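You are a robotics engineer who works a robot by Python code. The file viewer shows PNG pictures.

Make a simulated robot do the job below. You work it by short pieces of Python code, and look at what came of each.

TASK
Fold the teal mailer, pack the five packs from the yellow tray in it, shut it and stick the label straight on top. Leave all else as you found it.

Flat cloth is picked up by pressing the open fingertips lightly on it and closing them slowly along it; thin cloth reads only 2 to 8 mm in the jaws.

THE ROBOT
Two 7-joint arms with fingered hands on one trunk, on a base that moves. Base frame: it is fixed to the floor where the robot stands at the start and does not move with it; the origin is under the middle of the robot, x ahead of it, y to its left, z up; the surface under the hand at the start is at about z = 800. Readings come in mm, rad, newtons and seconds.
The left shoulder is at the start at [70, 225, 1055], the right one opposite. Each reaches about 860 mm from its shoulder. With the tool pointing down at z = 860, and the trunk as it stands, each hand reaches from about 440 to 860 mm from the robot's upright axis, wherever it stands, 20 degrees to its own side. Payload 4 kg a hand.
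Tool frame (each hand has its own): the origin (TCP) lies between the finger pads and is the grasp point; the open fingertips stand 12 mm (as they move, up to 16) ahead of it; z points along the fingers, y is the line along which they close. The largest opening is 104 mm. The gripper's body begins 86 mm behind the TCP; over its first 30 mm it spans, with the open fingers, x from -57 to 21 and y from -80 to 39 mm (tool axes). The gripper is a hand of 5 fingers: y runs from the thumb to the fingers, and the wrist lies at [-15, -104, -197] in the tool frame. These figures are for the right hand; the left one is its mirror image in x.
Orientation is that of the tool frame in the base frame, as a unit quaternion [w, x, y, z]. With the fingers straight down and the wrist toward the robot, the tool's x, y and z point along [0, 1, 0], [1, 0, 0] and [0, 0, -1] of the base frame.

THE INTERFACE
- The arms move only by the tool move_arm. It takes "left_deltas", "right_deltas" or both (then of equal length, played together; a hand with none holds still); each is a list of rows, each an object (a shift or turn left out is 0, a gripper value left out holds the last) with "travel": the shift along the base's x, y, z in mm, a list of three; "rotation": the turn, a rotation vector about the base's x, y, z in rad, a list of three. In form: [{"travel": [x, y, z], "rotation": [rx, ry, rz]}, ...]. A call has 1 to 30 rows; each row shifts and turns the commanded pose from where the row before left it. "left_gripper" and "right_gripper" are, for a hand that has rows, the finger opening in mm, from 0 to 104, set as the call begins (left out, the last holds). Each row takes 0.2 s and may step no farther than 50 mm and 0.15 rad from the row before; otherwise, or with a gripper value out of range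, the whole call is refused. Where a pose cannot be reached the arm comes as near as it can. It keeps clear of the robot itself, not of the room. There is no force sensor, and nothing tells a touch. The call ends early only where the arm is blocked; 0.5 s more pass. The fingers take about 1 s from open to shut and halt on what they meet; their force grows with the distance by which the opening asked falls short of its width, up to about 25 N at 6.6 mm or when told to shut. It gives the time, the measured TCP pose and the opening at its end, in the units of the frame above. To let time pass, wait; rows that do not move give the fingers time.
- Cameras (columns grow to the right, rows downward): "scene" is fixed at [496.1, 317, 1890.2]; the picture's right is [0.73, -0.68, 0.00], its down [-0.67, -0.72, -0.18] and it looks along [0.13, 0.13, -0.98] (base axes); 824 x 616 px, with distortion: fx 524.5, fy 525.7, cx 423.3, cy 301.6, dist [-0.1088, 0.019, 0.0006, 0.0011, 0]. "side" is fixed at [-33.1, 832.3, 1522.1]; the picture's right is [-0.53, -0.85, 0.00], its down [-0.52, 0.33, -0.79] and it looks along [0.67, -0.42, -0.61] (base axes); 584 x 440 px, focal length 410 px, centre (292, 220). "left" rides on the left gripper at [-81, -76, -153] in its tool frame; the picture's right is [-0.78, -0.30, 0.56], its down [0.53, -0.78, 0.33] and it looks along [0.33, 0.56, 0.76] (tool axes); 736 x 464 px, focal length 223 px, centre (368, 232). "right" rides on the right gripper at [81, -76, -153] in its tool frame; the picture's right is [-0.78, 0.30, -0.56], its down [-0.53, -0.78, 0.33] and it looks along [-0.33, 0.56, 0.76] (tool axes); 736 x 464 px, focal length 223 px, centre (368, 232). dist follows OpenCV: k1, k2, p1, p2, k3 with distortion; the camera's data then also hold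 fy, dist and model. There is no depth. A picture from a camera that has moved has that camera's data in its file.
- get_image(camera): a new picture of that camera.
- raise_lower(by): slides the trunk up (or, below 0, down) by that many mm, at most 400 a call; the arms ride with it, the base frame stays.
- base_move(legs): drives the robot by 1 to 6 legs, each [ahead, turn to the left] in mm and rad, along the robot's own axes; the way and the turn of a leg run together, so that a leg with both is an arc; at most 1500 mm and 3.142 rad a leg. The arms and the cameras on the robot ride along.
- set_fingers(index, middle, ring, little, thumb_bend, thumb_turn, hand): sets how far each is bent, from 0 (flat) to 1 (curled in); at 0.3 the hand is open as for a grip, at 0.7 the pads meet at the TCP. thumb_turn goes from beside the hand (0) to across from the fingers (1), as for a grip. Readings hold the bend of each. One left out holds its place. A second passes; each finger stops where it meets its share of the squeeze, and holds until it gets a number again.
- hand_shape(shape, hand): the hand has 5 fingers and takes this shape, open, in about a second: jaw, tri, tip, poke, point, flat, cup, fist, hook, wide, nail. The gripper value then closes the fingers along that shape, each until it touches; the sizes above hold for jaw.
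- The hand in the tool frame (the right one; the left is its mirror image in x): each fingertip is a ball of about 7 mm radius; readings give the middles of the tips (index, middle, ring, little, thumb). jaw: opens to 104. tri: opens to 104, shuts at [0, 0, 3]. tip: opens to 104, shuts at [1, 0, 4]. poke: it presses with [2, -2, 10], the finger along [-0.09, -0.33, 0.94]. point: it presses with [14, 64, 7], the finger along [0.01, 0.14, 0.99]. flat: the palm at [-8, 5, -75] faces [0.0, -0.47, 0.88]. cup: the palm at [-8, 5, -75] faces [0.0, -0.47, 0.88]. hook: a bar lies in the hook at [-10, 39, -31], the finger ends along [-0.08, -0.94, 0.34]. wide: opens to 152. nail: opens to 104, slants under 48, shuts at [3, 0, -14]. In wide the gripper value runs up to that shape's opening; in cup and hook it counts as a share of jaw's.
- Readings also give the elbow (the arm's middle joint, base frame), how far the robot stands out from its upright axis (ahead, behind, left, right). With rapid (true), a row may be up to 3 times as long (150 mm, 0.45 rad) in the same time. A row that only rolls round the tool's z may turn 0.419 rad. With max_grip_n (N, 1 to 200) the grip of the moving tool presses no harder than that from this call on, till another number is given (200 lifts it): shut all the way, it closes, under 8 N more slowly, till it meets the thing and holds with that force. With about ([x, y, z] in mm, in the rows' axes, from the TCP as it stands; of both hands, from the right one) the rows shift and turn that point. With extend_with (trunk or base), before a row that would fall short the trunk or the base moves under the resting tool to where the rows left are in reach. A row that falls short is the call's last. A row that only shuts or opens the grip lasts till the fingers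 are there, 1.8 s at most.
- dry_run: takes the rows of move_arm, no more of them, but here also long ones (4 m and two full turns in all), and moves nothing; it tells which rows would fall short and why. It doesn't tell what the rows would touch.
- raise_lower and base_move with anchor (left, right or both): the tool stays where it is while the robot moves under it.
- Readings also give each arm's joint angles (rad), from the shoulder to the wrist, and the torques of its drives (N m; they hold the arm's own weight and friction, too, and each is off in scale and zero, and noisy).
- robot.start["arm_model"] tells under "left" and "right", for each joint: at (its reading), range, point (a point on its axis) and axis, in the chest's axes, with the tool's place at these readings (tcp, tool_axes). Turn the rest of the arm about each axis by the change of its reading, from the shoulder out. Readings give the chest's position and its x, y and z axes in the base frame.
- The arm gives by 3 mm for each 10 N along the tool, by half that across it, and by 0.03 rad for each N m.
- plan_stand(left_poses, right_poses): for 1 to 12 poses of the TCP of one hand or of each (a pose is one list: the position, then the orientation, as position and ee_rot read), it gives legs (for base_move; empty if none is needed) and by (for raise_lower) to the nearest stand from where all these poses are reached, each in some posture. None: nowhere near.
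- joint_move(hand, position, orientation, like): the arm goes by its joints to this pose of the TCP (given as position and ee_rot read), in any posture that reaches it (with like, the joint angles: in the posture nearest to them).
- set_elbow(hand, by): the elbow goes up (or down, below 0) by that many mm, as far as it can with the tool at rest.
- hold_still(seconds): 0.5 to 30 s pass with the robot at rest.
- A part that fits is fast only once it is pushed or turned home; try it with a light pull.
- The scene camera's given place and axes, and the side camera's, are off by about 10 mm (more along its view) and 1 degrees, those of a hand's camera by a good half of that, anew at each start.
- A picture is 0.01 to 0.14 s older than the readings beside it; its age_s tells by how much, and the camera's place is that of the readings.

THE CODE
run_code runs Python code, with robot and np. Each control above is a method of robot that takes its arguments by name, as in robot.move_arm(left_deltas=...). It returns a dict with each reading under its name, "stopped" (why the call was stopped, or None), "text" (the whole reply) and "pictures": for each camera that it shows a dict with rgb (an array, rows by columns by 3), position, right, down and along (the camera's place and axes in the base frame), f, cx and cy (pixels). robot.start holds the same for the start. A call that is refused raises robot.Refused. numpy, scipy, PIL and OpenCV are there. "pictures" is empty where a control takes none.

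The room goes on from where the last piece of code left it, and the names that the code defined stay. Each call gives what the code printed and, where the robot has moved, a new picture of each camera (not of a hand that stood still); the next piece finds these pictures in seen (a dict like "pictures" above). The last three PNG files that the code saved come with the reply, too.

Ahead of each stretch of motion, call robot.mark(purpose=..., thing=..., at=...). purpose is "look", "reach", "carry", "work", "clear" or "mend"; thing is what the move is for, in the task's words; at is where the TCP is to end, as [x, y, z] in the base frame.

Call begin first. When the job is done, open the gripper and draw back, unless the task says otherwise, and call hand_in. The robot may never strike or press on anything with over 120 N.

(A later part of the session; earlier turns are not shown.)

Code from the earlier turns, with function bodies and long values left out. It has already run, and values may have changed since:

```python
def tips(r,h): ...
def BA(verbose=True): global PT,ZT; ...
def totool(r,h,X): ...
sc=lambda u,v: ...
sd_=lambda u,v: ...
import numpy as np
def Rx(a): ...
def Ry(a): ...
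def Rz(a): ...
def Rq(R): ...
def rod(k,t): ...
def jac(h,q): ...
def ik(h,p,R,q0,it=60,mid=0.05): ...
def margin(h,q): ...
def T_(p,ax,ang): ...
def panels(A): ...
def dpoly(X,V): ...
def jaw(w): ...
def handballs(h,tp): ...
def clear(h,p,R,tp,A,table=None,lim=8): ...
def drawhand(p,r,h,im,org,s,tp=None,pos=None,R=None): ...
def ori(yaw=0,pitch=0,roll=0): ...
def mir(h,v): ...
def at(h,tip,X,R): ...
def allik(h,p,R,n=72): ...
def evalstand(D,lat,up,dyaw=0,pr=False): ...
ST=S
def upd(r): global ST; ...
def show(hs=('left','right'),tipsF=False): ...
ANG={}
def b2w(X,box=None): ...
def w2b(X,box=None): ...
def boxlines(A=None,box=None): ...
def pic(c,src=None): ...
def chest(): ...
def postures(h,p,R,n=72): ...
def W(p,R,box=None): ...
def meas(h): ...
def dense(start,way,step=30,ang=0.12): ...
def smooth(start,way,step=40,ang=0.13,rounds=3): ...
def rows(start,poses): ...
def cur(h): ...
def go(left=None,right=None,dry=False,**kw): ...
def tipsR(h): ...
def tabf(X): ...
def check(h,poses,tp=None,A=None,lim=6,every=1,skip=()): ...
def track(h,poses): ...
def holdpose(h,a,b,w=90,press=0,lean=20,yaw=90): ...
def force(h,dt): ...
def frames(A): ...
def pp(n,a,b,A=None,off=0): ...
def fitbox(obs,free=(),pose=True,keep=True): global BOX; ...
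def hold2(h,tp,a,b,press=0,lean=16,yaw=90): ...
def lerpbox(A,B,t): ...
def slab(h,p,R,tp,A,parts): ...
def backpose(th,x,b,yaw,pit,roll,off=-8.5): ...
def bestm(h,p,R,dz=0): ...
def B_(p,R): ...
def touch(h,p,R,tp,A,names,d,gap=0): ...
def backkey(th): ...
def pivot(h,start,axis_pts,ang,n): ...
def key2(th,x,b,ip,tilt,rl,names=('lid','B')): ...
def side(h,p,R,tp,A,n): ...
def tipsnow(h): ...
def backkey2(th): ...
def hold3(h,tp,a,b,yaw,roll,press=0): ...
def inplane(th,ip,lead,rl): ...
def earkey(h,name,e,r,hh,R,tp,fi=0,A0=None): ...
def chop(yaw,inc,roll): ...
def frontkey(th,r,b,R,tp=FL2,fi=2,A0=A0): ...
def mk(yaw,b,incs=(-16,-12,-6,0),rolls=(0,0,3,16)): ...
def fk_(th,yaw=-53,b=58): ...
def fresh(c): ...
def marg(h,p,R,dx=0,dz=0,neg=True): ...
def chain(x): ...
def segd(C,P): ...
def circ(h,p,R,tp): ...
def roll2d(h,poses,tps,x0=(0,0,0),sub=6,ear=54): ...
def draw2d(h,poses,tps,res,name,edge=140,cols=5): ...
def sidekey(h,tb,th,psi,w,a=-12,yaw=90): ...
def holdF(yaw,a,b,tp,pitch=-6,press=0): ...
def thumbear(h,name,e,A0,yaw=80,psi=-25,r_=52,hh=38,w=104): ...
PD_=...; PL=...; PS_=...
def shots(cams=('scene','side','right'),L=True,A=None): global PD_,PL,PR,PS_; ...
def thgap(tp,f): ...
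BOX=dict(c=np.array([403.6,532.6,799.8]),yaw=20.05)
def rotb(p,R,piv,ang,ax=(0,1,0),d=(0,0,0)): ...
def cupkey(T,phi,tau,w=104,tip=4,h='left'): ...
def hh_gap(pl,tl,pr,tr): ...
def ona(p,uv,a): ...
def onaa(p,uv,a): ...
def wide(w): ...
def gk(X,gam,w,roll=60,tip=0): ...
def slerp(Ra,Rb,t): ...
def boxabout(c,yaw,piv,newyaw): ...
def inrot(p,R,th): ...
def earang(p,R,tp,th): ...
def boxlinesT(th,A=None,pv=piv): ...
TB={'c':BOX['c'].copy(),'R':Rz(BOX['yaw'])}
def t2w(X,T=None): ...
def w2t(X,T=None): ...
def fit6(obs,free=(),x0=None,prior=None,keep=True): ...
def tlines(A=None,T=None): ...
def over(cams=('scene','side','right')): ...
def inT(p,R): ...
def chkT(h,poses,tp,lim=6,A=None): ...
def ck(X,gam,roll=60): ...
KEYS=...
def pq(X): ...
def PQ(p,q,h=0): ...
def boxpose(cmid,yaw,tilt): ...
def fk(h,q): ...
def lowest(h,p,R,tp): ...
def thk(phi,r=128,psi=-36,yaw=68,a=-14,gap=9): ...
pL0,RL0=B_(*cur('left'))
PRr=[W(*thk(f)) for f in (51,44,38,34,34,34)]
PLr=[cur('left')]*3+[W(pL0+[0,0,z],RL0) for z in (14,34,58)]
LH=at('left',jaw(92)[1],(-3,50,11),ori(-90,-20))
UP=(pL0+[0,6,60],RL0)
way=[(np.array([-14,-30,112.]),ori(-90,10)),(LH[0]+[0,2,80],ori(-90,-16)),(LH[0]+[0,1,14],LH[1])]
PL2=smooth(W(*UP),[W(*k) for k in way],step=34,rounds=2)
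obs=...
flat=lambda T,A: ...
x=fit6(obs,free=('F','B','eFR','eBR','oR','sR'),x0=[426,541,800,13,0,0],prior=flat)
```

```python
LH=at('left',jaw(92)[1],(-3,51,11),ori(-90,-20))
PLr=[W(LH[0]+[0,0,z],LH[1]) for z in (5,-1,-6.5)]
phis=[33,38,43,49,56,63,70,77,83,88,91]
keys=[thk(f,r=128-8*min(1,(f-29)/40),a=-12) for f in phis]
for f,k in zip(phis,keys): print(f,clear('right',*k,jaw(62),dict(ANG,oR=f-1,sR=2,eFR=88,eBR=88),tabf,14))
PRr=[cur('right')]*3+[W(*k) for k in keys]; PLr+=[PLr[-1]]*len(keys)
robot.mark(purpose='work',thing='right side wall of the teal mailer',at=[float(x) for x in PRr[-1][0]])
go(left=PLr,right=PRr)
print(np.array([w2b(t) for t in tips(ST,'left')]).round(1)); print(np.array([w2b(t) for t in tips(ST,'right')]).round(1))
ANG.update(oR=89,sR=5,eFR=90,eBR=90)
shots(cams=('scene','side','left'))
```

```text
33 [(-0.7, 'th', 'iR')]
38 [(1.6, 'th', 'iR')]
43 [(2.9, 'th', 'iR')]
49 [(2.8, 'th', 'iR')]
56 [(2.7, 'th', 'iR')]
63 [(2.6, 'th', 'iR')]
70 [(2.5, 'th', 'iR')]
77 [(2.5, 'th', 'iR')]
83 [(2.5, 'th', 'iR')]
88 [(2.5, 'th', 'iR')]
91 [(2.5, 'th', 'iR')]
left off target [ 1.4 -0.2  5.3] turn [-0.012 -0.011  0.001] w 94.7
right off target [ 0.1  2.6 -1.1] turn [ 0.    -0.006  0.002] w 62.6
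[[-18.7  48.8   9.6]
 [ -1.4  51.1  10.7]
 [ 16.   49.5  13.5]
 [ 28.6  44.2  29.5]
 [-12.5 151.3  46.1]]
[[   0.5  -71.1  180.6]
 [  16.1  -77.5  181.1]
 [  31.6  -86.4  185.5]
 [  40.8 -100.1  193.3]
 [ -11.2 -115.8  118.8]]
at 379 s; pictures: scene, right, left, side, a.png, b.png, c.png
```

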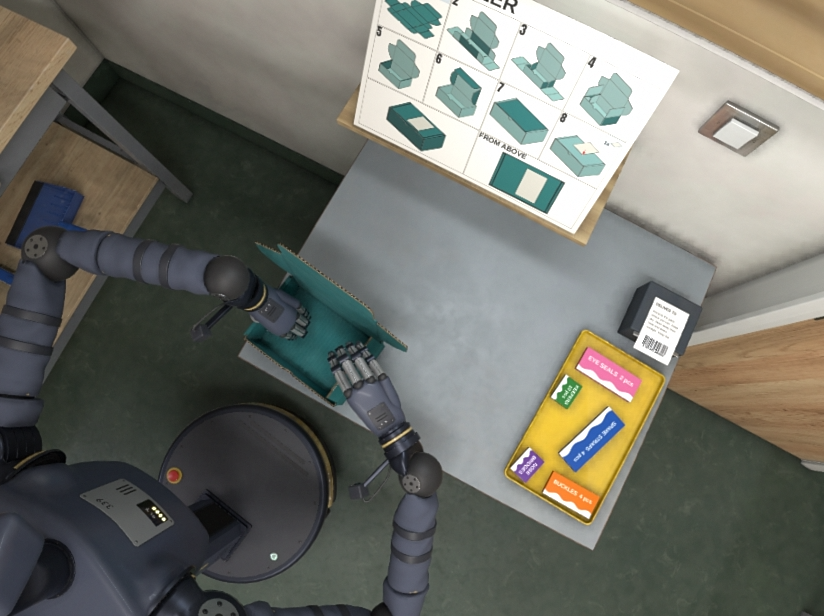

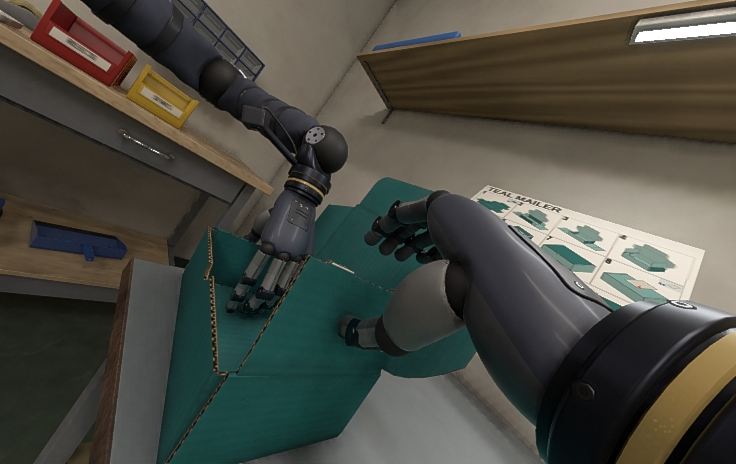

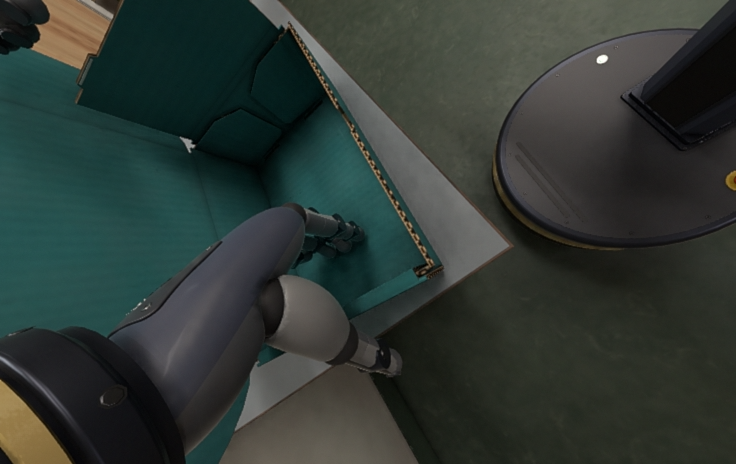

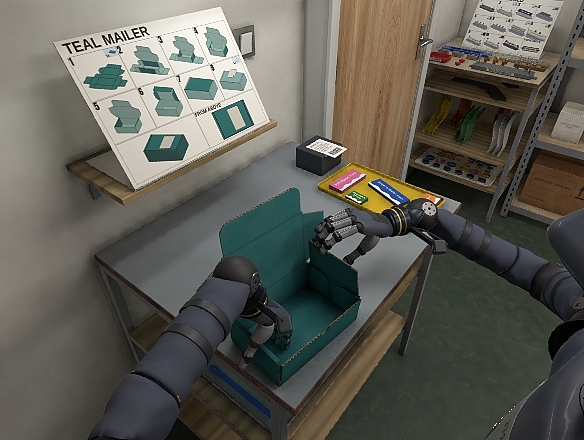

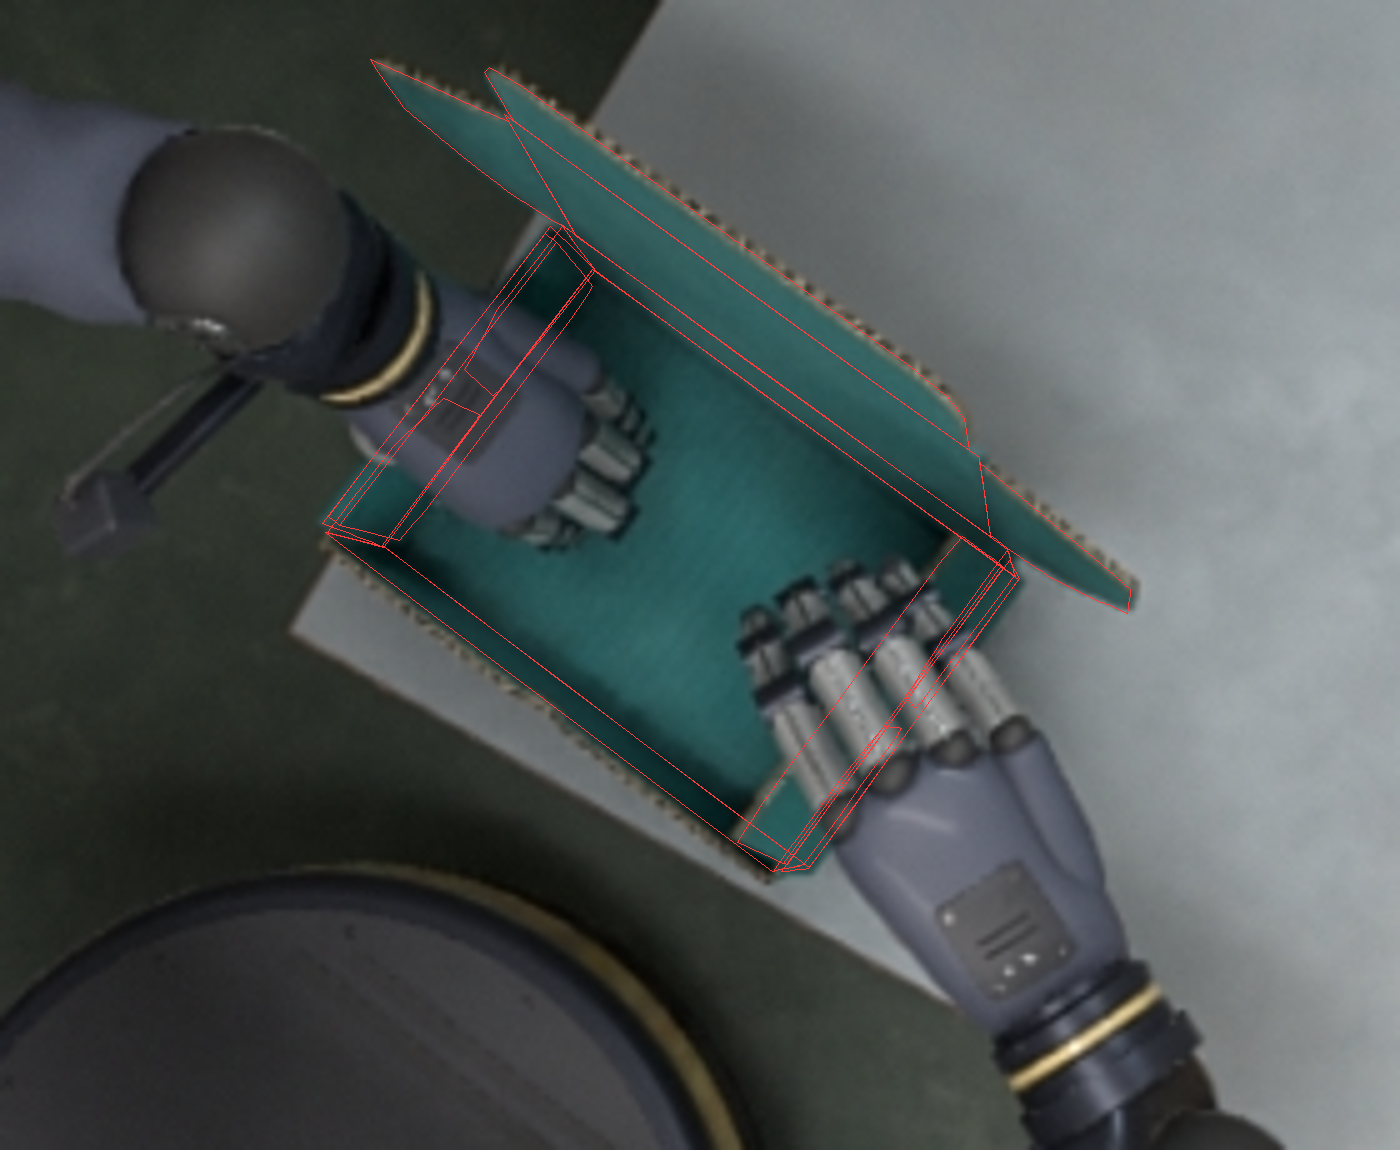

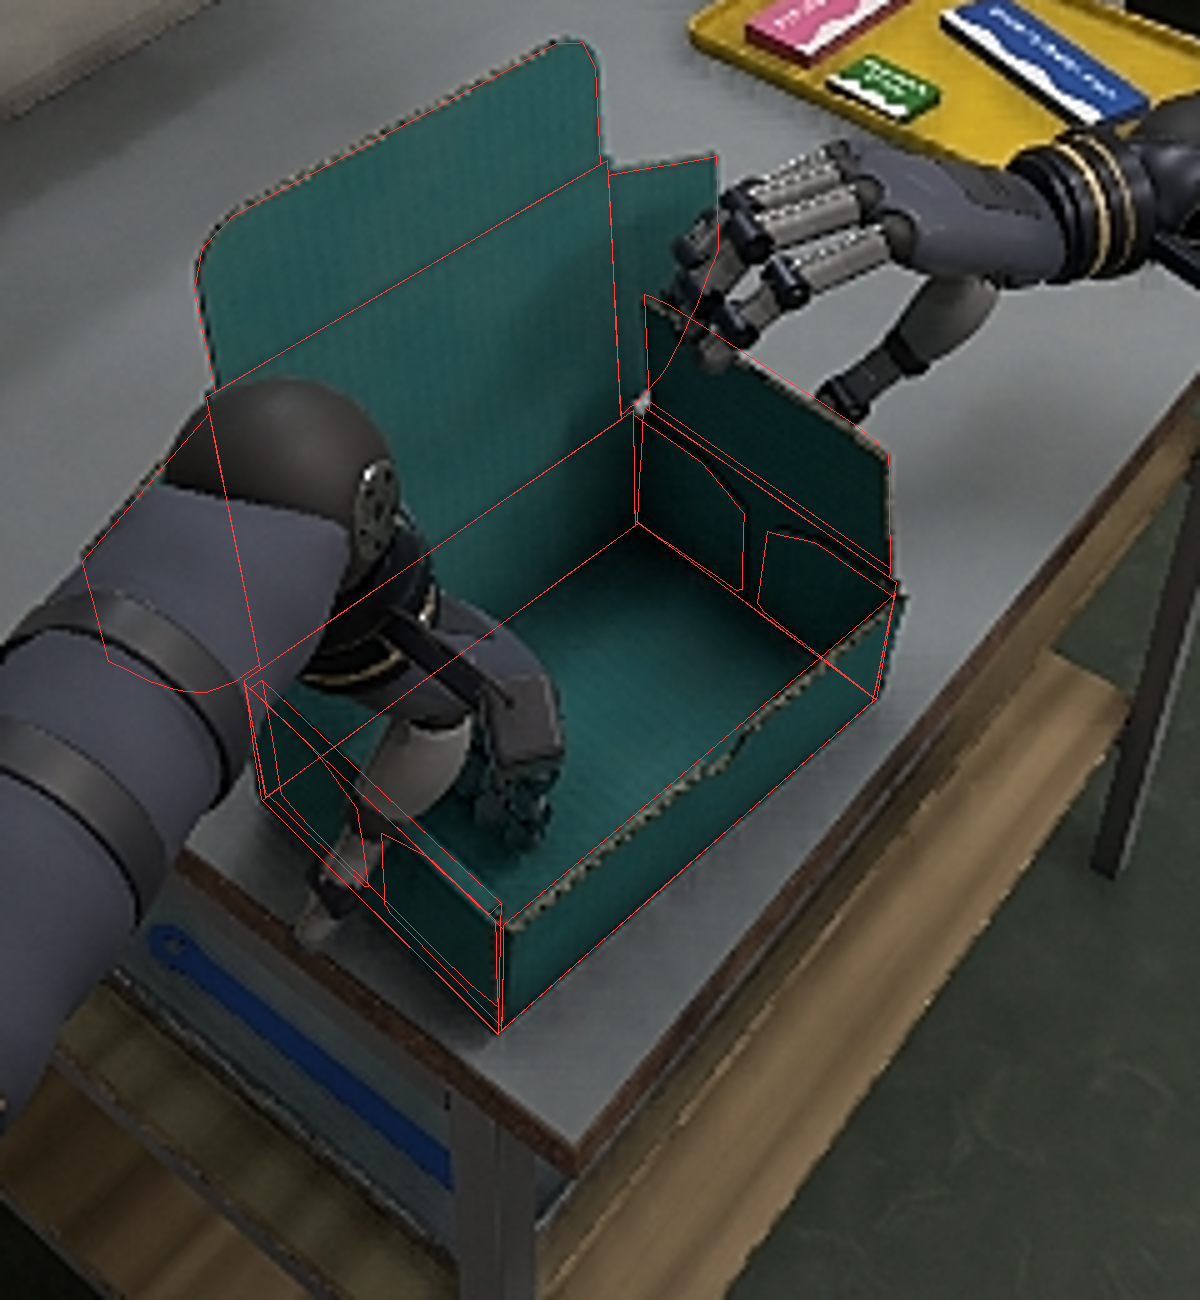

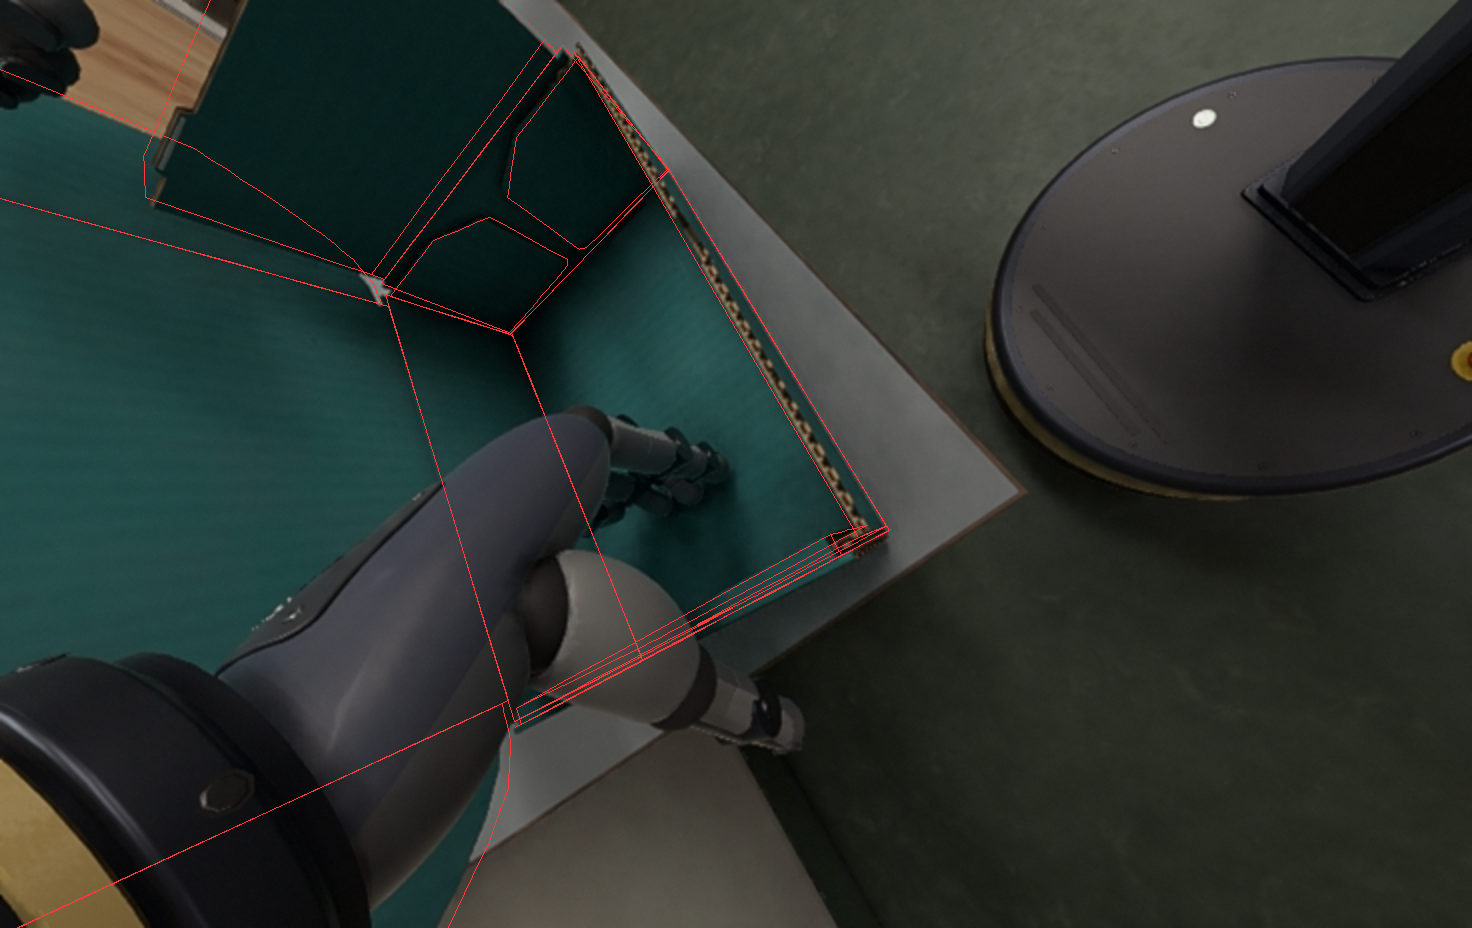

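```python
r=robot.hold_still(seconds=15); upd(r)
def fg(fb,fh,psi,yaw,w=62,a=-3): return at('right',jaw(w)[1],(a,-fb,fh),ori(yaw,90+psi))
way=[thk(75,r=120,a=-12),thk(58,r=122,a=-12),fg(205,146,-32,72,a=6),fg(243,126,-29,76,a=2)]
PRr=smooth(cur('right'),[W(*k) for k in way],step=22,rounds=2); print(len(PRr))
for P_ in PRr[4:]:
    k=B_(*P_); print((k[0]+jaw(62)@k[1].T)[[0,4]].round(0).tolist(),[clear('right',*k,jaw(62),dict(ANG,oR=f,sR=3),tabf,12)[:2] for f in (44,56)])
track('right',PRr)
robot.mark(purpose='reach',thing='right inner wall of the teal mailer',at=[float(x) for x in PRr[-1][0]])
go(right=PRr)
ANG.update(oR=50,sR=3,eFR=86,eBR=86)
shots(cams=('scene','side','right'))
```

```text
8
[[-7.0, -178.0, 152.0], [-15.0, -221.0, 88.0]] [[(11.5, 'th', 'iR')], [(11.2, 'f1', 'iR')]]
[[-10.0, -199.0, 145.0], [-17.0, -241.0, 80.0]] [[], [(5.2, 'f0', 'iR'), (8.1, 'f1', 'iR')]]
[[-12.0, -220.0, 136.0], [-18.0, -260.0, 71.0]] [[], []]
[[-15.0, -239.0, 126.0], [-18.0, -278.0, 59.0]] [[], []]
right end q [ 0.33  0.74  0.09  1.37  2.37 -1.5  -1.34] least margin 0.49 elbow [171.  71. 841.]
right off target [-0.5  2.1 -0.9] turn [ 0.003 -0.003  0.004] w 60.9
at 396 s; pictures: scene, right, side, a.png, b.png, c.png
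```

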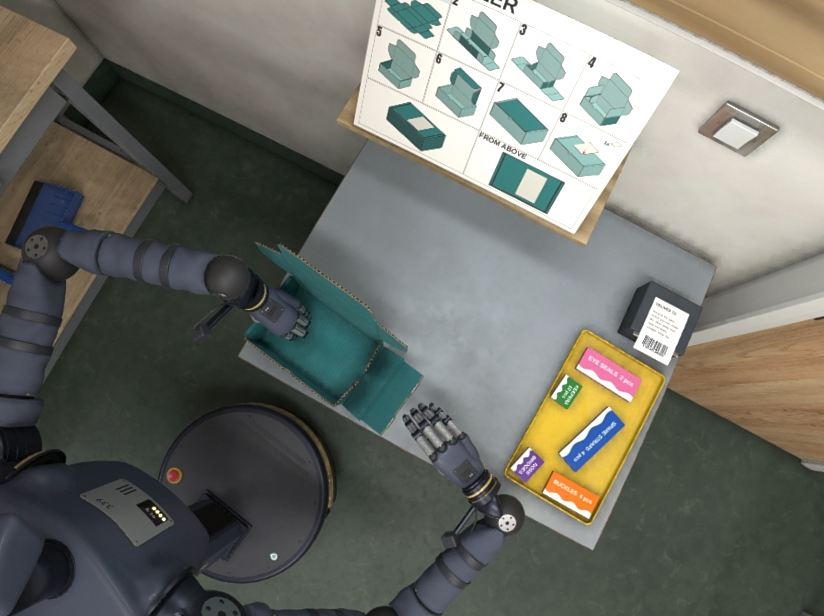

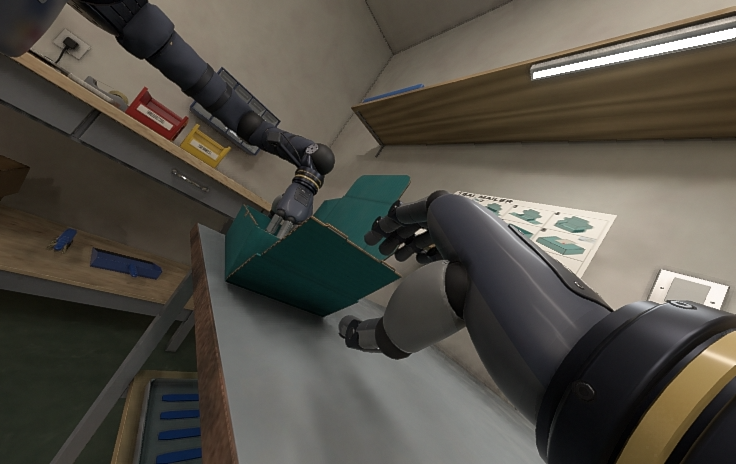

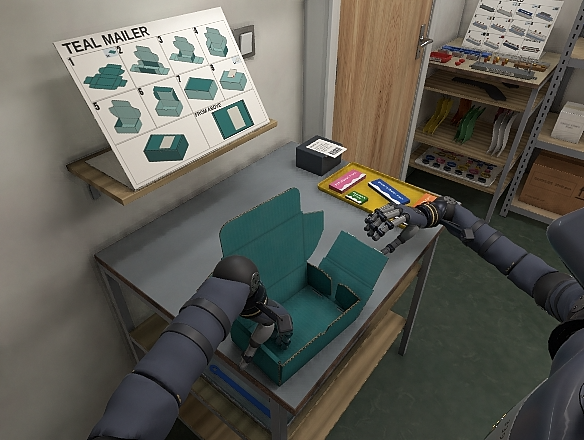

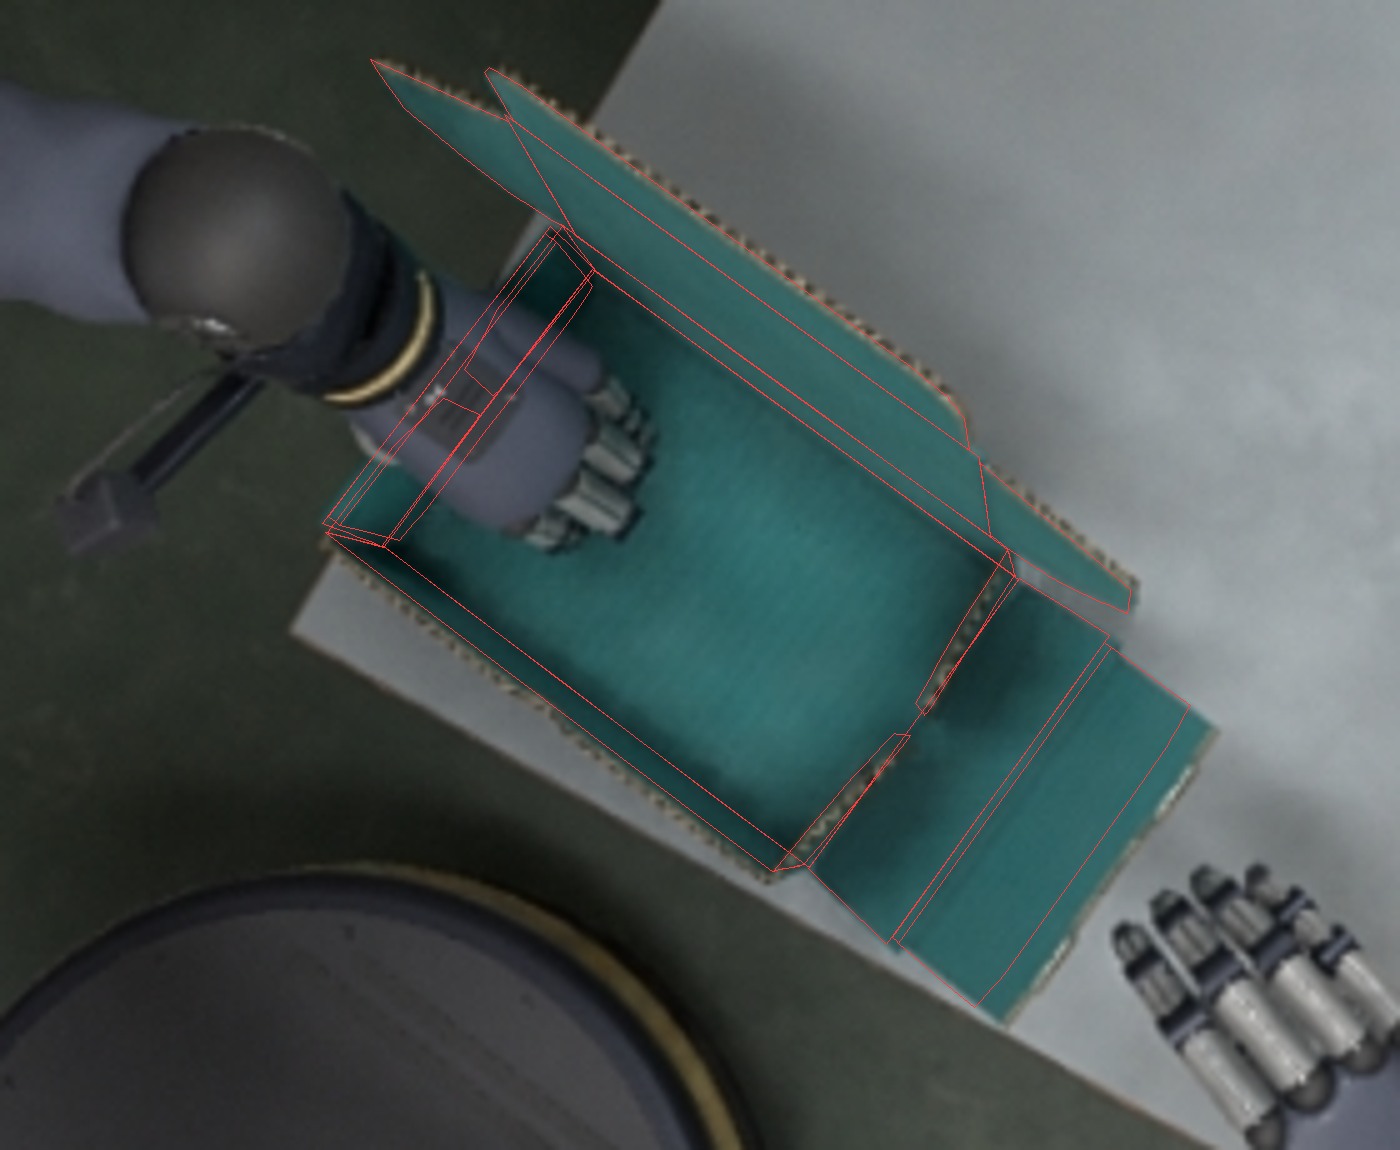

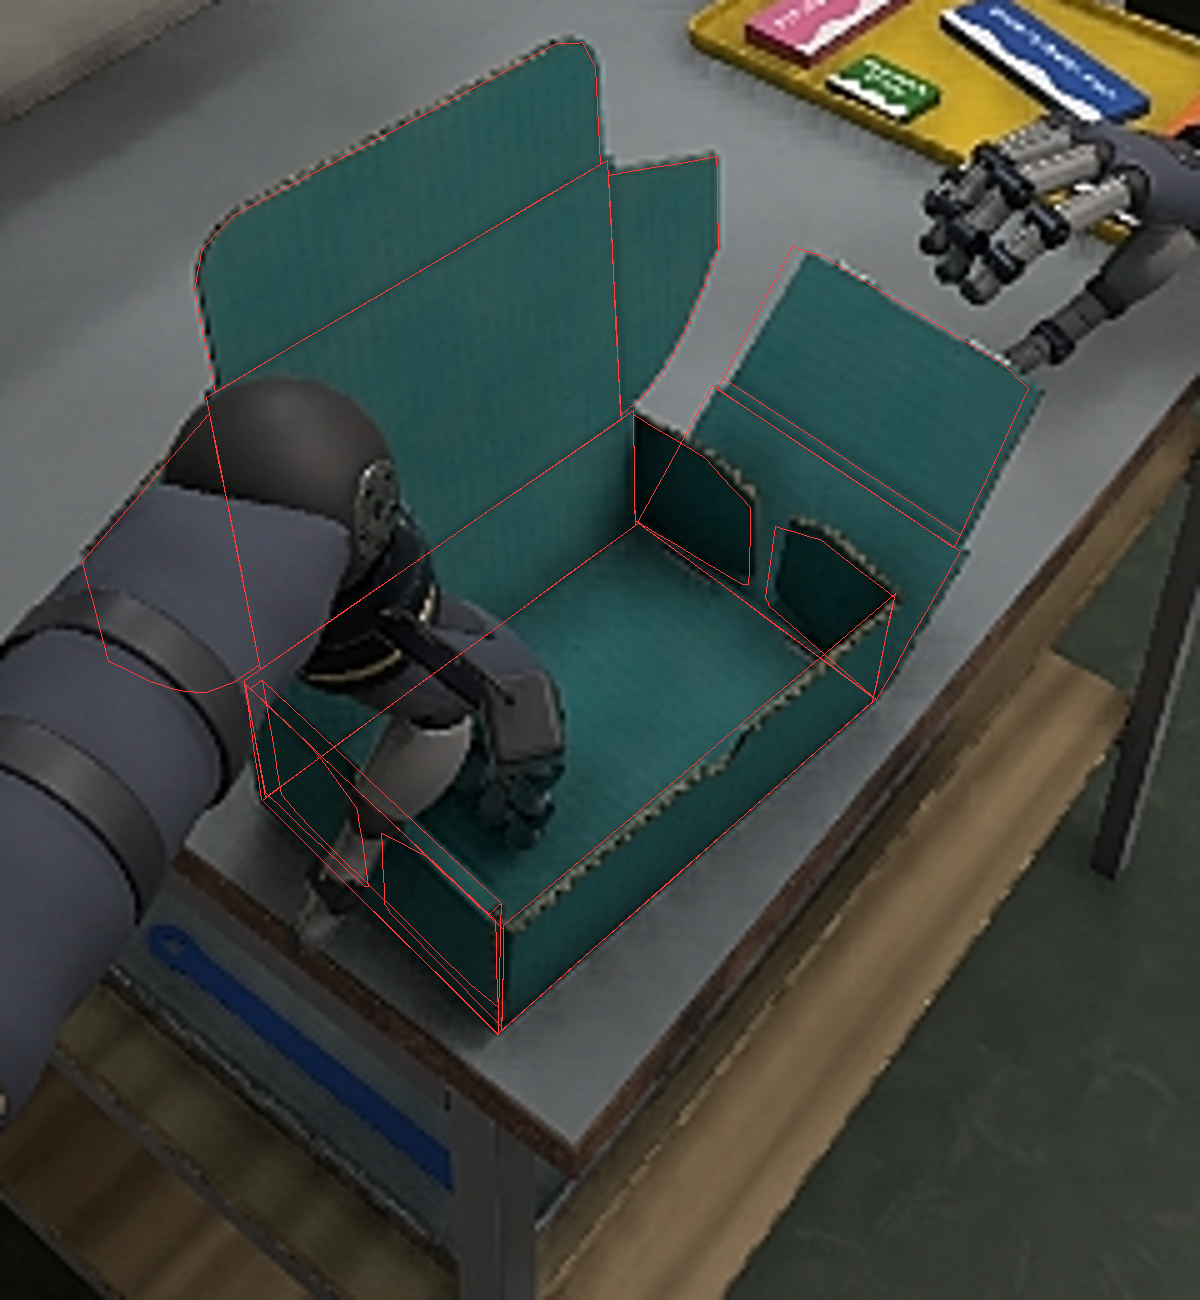

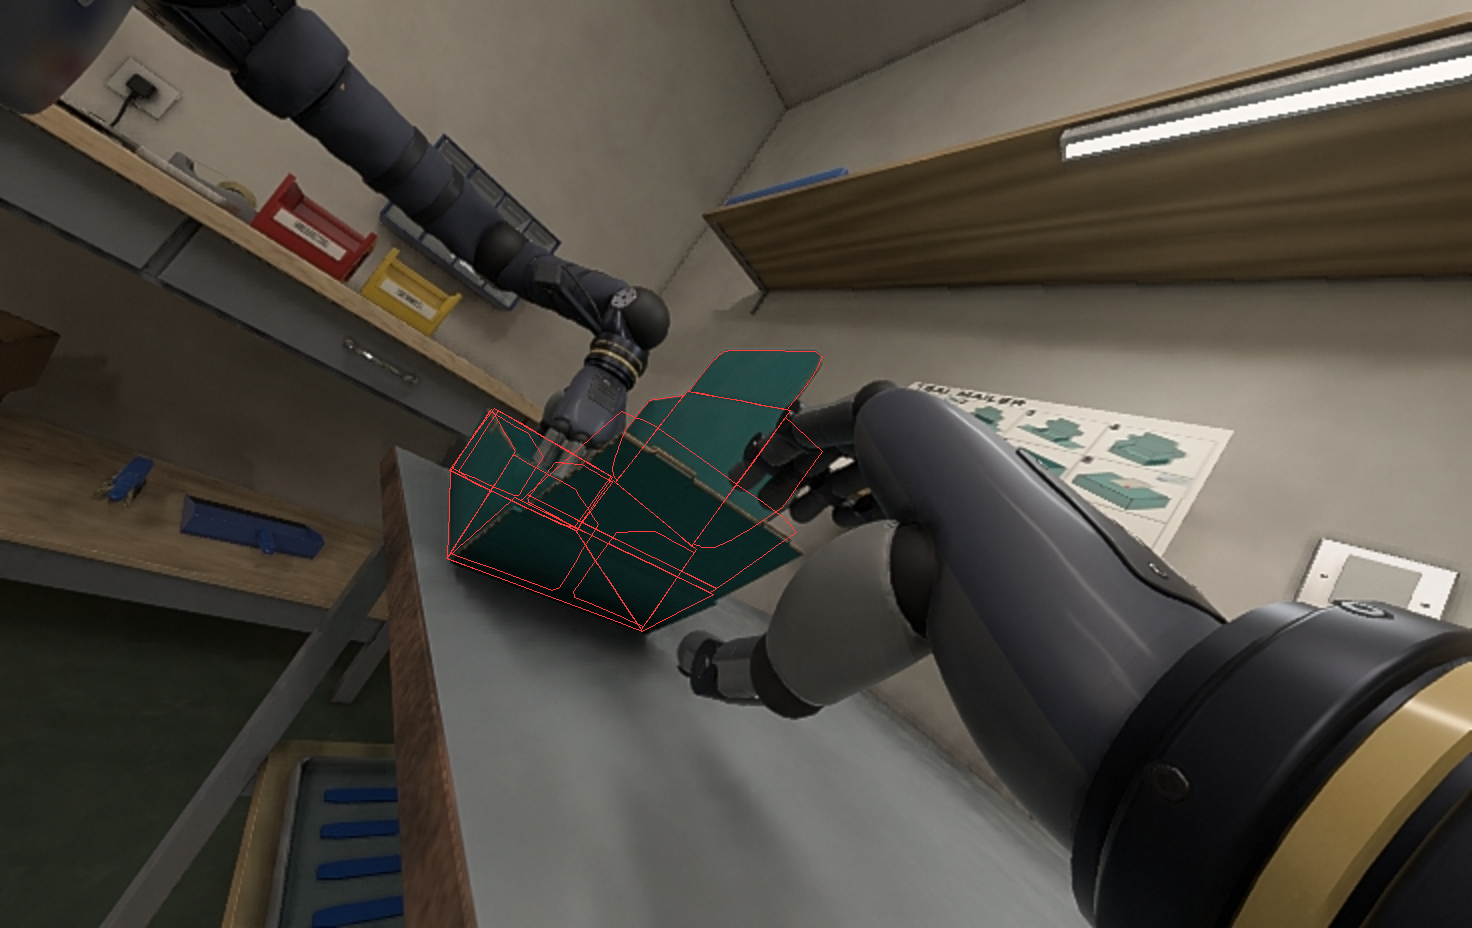

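```python
ANG.update(oR=46,sR=1,iR=0.5,F=85.5,B=86.5)
def fphi(phi,psi,yaw,r=112,gap=15):
    f=np.radians(phi); return fg(112+r*np.cos(f)+gap*np.sin(f),r*np.sin(f)-gap*np.cos(f),psi,yaw)
wayA=[fg(232,98,-28,80),fg(213,86,-28,83),fphi(53,-27,86,r=116),fphi(64,-26,89,r=117,gap=12),fphi(77,-25,90,r=120,gap=10),sidekey('right',151,56,-25,62,a=-14)]
wayB=[sidekey('right',*k,62,a=-14) for k in ((136,57,-25),(125,55,-27),(123,47,-37),(123,42,-59),(123,39,-73))]
PA=smooth(cur('right'),[W(*k) for k in wayA],step=17,ang=0.1,rounds=1)
PB=dense(PA[-1],[W(*k) for k in wayB],step=11,ang=0.105)
print(len(PA),len(PB)); track('right',PA+PB)
for P_ in PA: print(lowest('right',*P_,jaw(62))[:2],end=' ')
ks=[B_(*P_) for P_ in PA+PB]
res=roll2d('right',ks,[jaw(62)]*len(ks),x0=(46,1,0)); print(); print(np.round(np.array([r_ if not isinstance(r_,tuple) else r_[0] for r_ in res]),0).tolist())
draw2d('right',ks,[jaw(62)]*len(ks),res,'a.png',cols=6)
```

```text
10 13
right end q [ 0.75  0.63 -0.5   1.69  1.7  -1.48 -0.88] least margin 0.37 elbow [261. 126. 879.]
('wrist', 38) ('wrist', 22) ('wrist', 12) ('wrist', 6) ('wrist', 8) ('wrist', 15) ('wrist', 21) ('wrist', 26) ('wrist', 31) ('wrist', 36) 
[[39.0, 0.0, 0.0], [21.0, 0.0, 0.0], [21.0, 0.0, 0.0], [21.0, 0.0, 0.0], [21.0, 0.0, 0.0], [23.0, 4.0, 3.0], [28.0, 5.0, 4.0], [38.0, 6.0, 3.0], [45.0, -14.0, 21.0], [45.0, -7.0, 18.0], [46.0, -14.0, 24.0], [46.0, -15.0, 25.0], [46.0, -15.0, 25.0], [46.0, -15.0, 25.0], [39.0, -8.0, 32.0], [17.0, 18.0, 41.0], [21.0, 21.0, 37.0], [24.0, 21.0, 37.0], [21.0, 11.0, 27.0], [21.0, 11.0, 27.0], [21.0, 11.0, 27.0], [21.0, 11.0, 27.0], [21.0, 11.0, 27.0]]
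at 396 s; pictures: a.png
```

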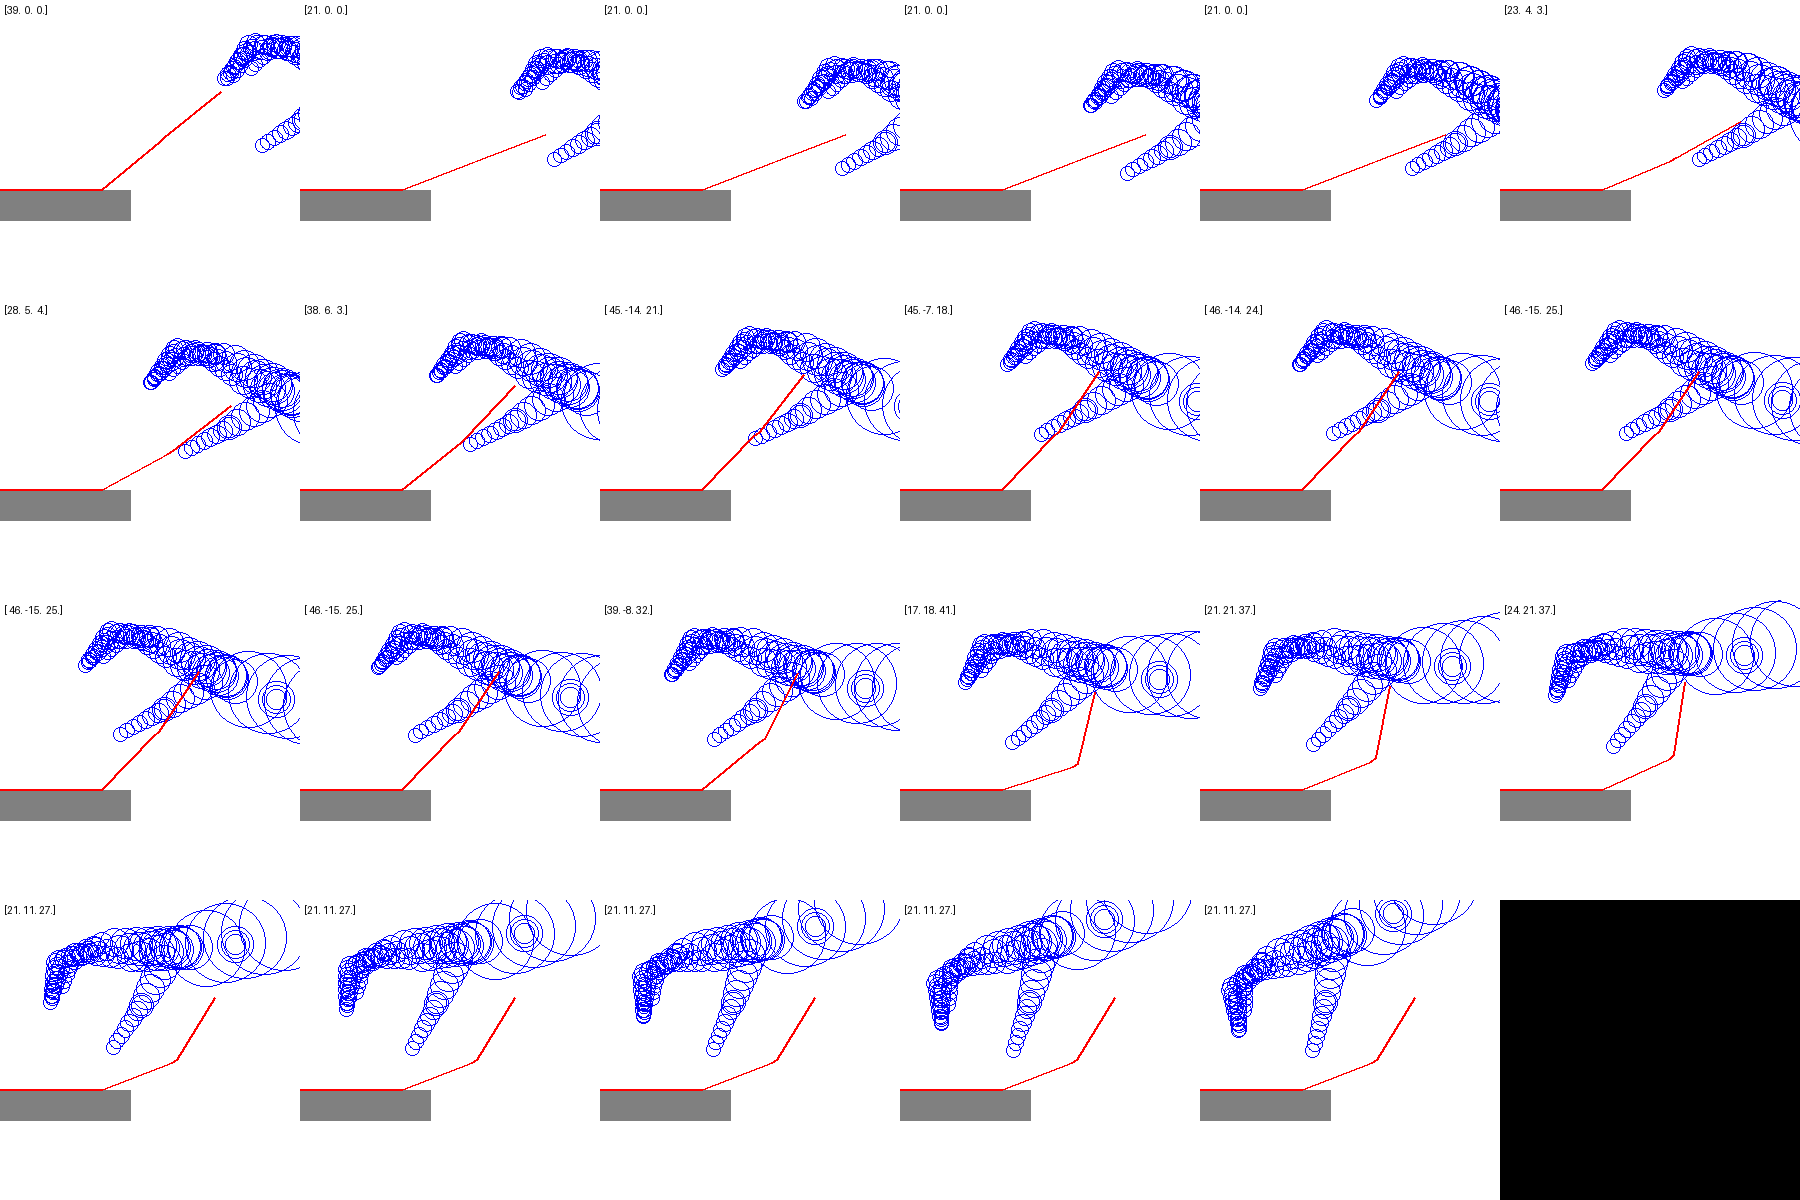

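```python
wayA=[fg(233,100,-31,79),fg(214,86,-33,82),fphi(53,-32,85,r=116,gap=14),fphi(64,-29,88,r=117,gap=11),fphi(77,-26,90,r=120,gap=10),sidekey('right',151,56,-25,62,a=-14)]
PA=smooth(cur('right'),[W(*k) for k in wayA],step=17,ang=0.1,rounds=1)
PB=dense(PA[-1],[W(*k) for k in wayB],step=11,ang=0.105)
for P_ in PA: print(lowest('right',*P_,jaw(62)),end=' ')
ks=[B_(*P_) for P_ in PA+PB]
print(); print([clear('right',*k,jaw(62),ANG,None,15)[:1] for k in ks[:4]])
far=(ks[0][0]+[0,-200,0],ks[0][1])
res=roll2d('right',[far,far]+ks,[jaw(62)]*(len(ks)+2),x0=(96,0,0)); print(np.round(np.array([r_ if not isinstance(r_,tuple) else r_[0] for r_ in res]),0).tolist())
draw2d('right',ks,[jaw(62)]*len(ks),res[2:],'a.png',cols=6)
```

```text
('th', 38, [51.0, 406.0]) ('th', 25, [51.0, 399.0]) ('th', 17, [53.0, 387.0]) ('th', 13, [57.0, 373.0]) ('th', 18, [61.0, 358.0]) ('th', 26, [64.0, 344.0]) ('wrist', 29, [51.0, 537.0]) ('wrist', 31, [56.0, 523.0]) ('wrist', 34, [59.0, 508.0]) ('wrist', 36, [61.0, 493.0]) 
[[(7.9, 'f0', 'iR')], [(7.9, 'f0', 'iR')], [(-0.2, 'f1', 'iR')], [(-8.6, 'f1', 'iR')]]
[[89.0, 0.0, 0.0], [82.0, 0.0, 0.0], [32.0, 0.0, 0.0], [32.0, 0.0, 0.0], [32.0, 0.0, 0.0], [32.0, 0.0, 0.0], [32.0, 0.0, 0.0], [32.0, 0.0, 0.0], [32.0, 1.0, 1.0], [39.0, 3.0, 1.0], [49.0, -6.0, -6.0], [60.0, -15.0, -15.0], [60.0, -15.0, -15.0], [60.0, -15.0, -15.0], [60.0, -15.0, -15.0], [60.0, -15.0, -15.0], [60.0, -15.0, -15.0], [60.0, -15.0, -15.0], [59.0, -15.0, -15.0], [38.0, -1.0, -1.0], [32.0, 1.0, 1.0], [32.0, 1.0, 1.0], [32.0, 1.0, 1.0], [32.0, 1.0, 1.0], [32.0, 1.0, 1.0]]
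at 396 s; pictures: a.png
```

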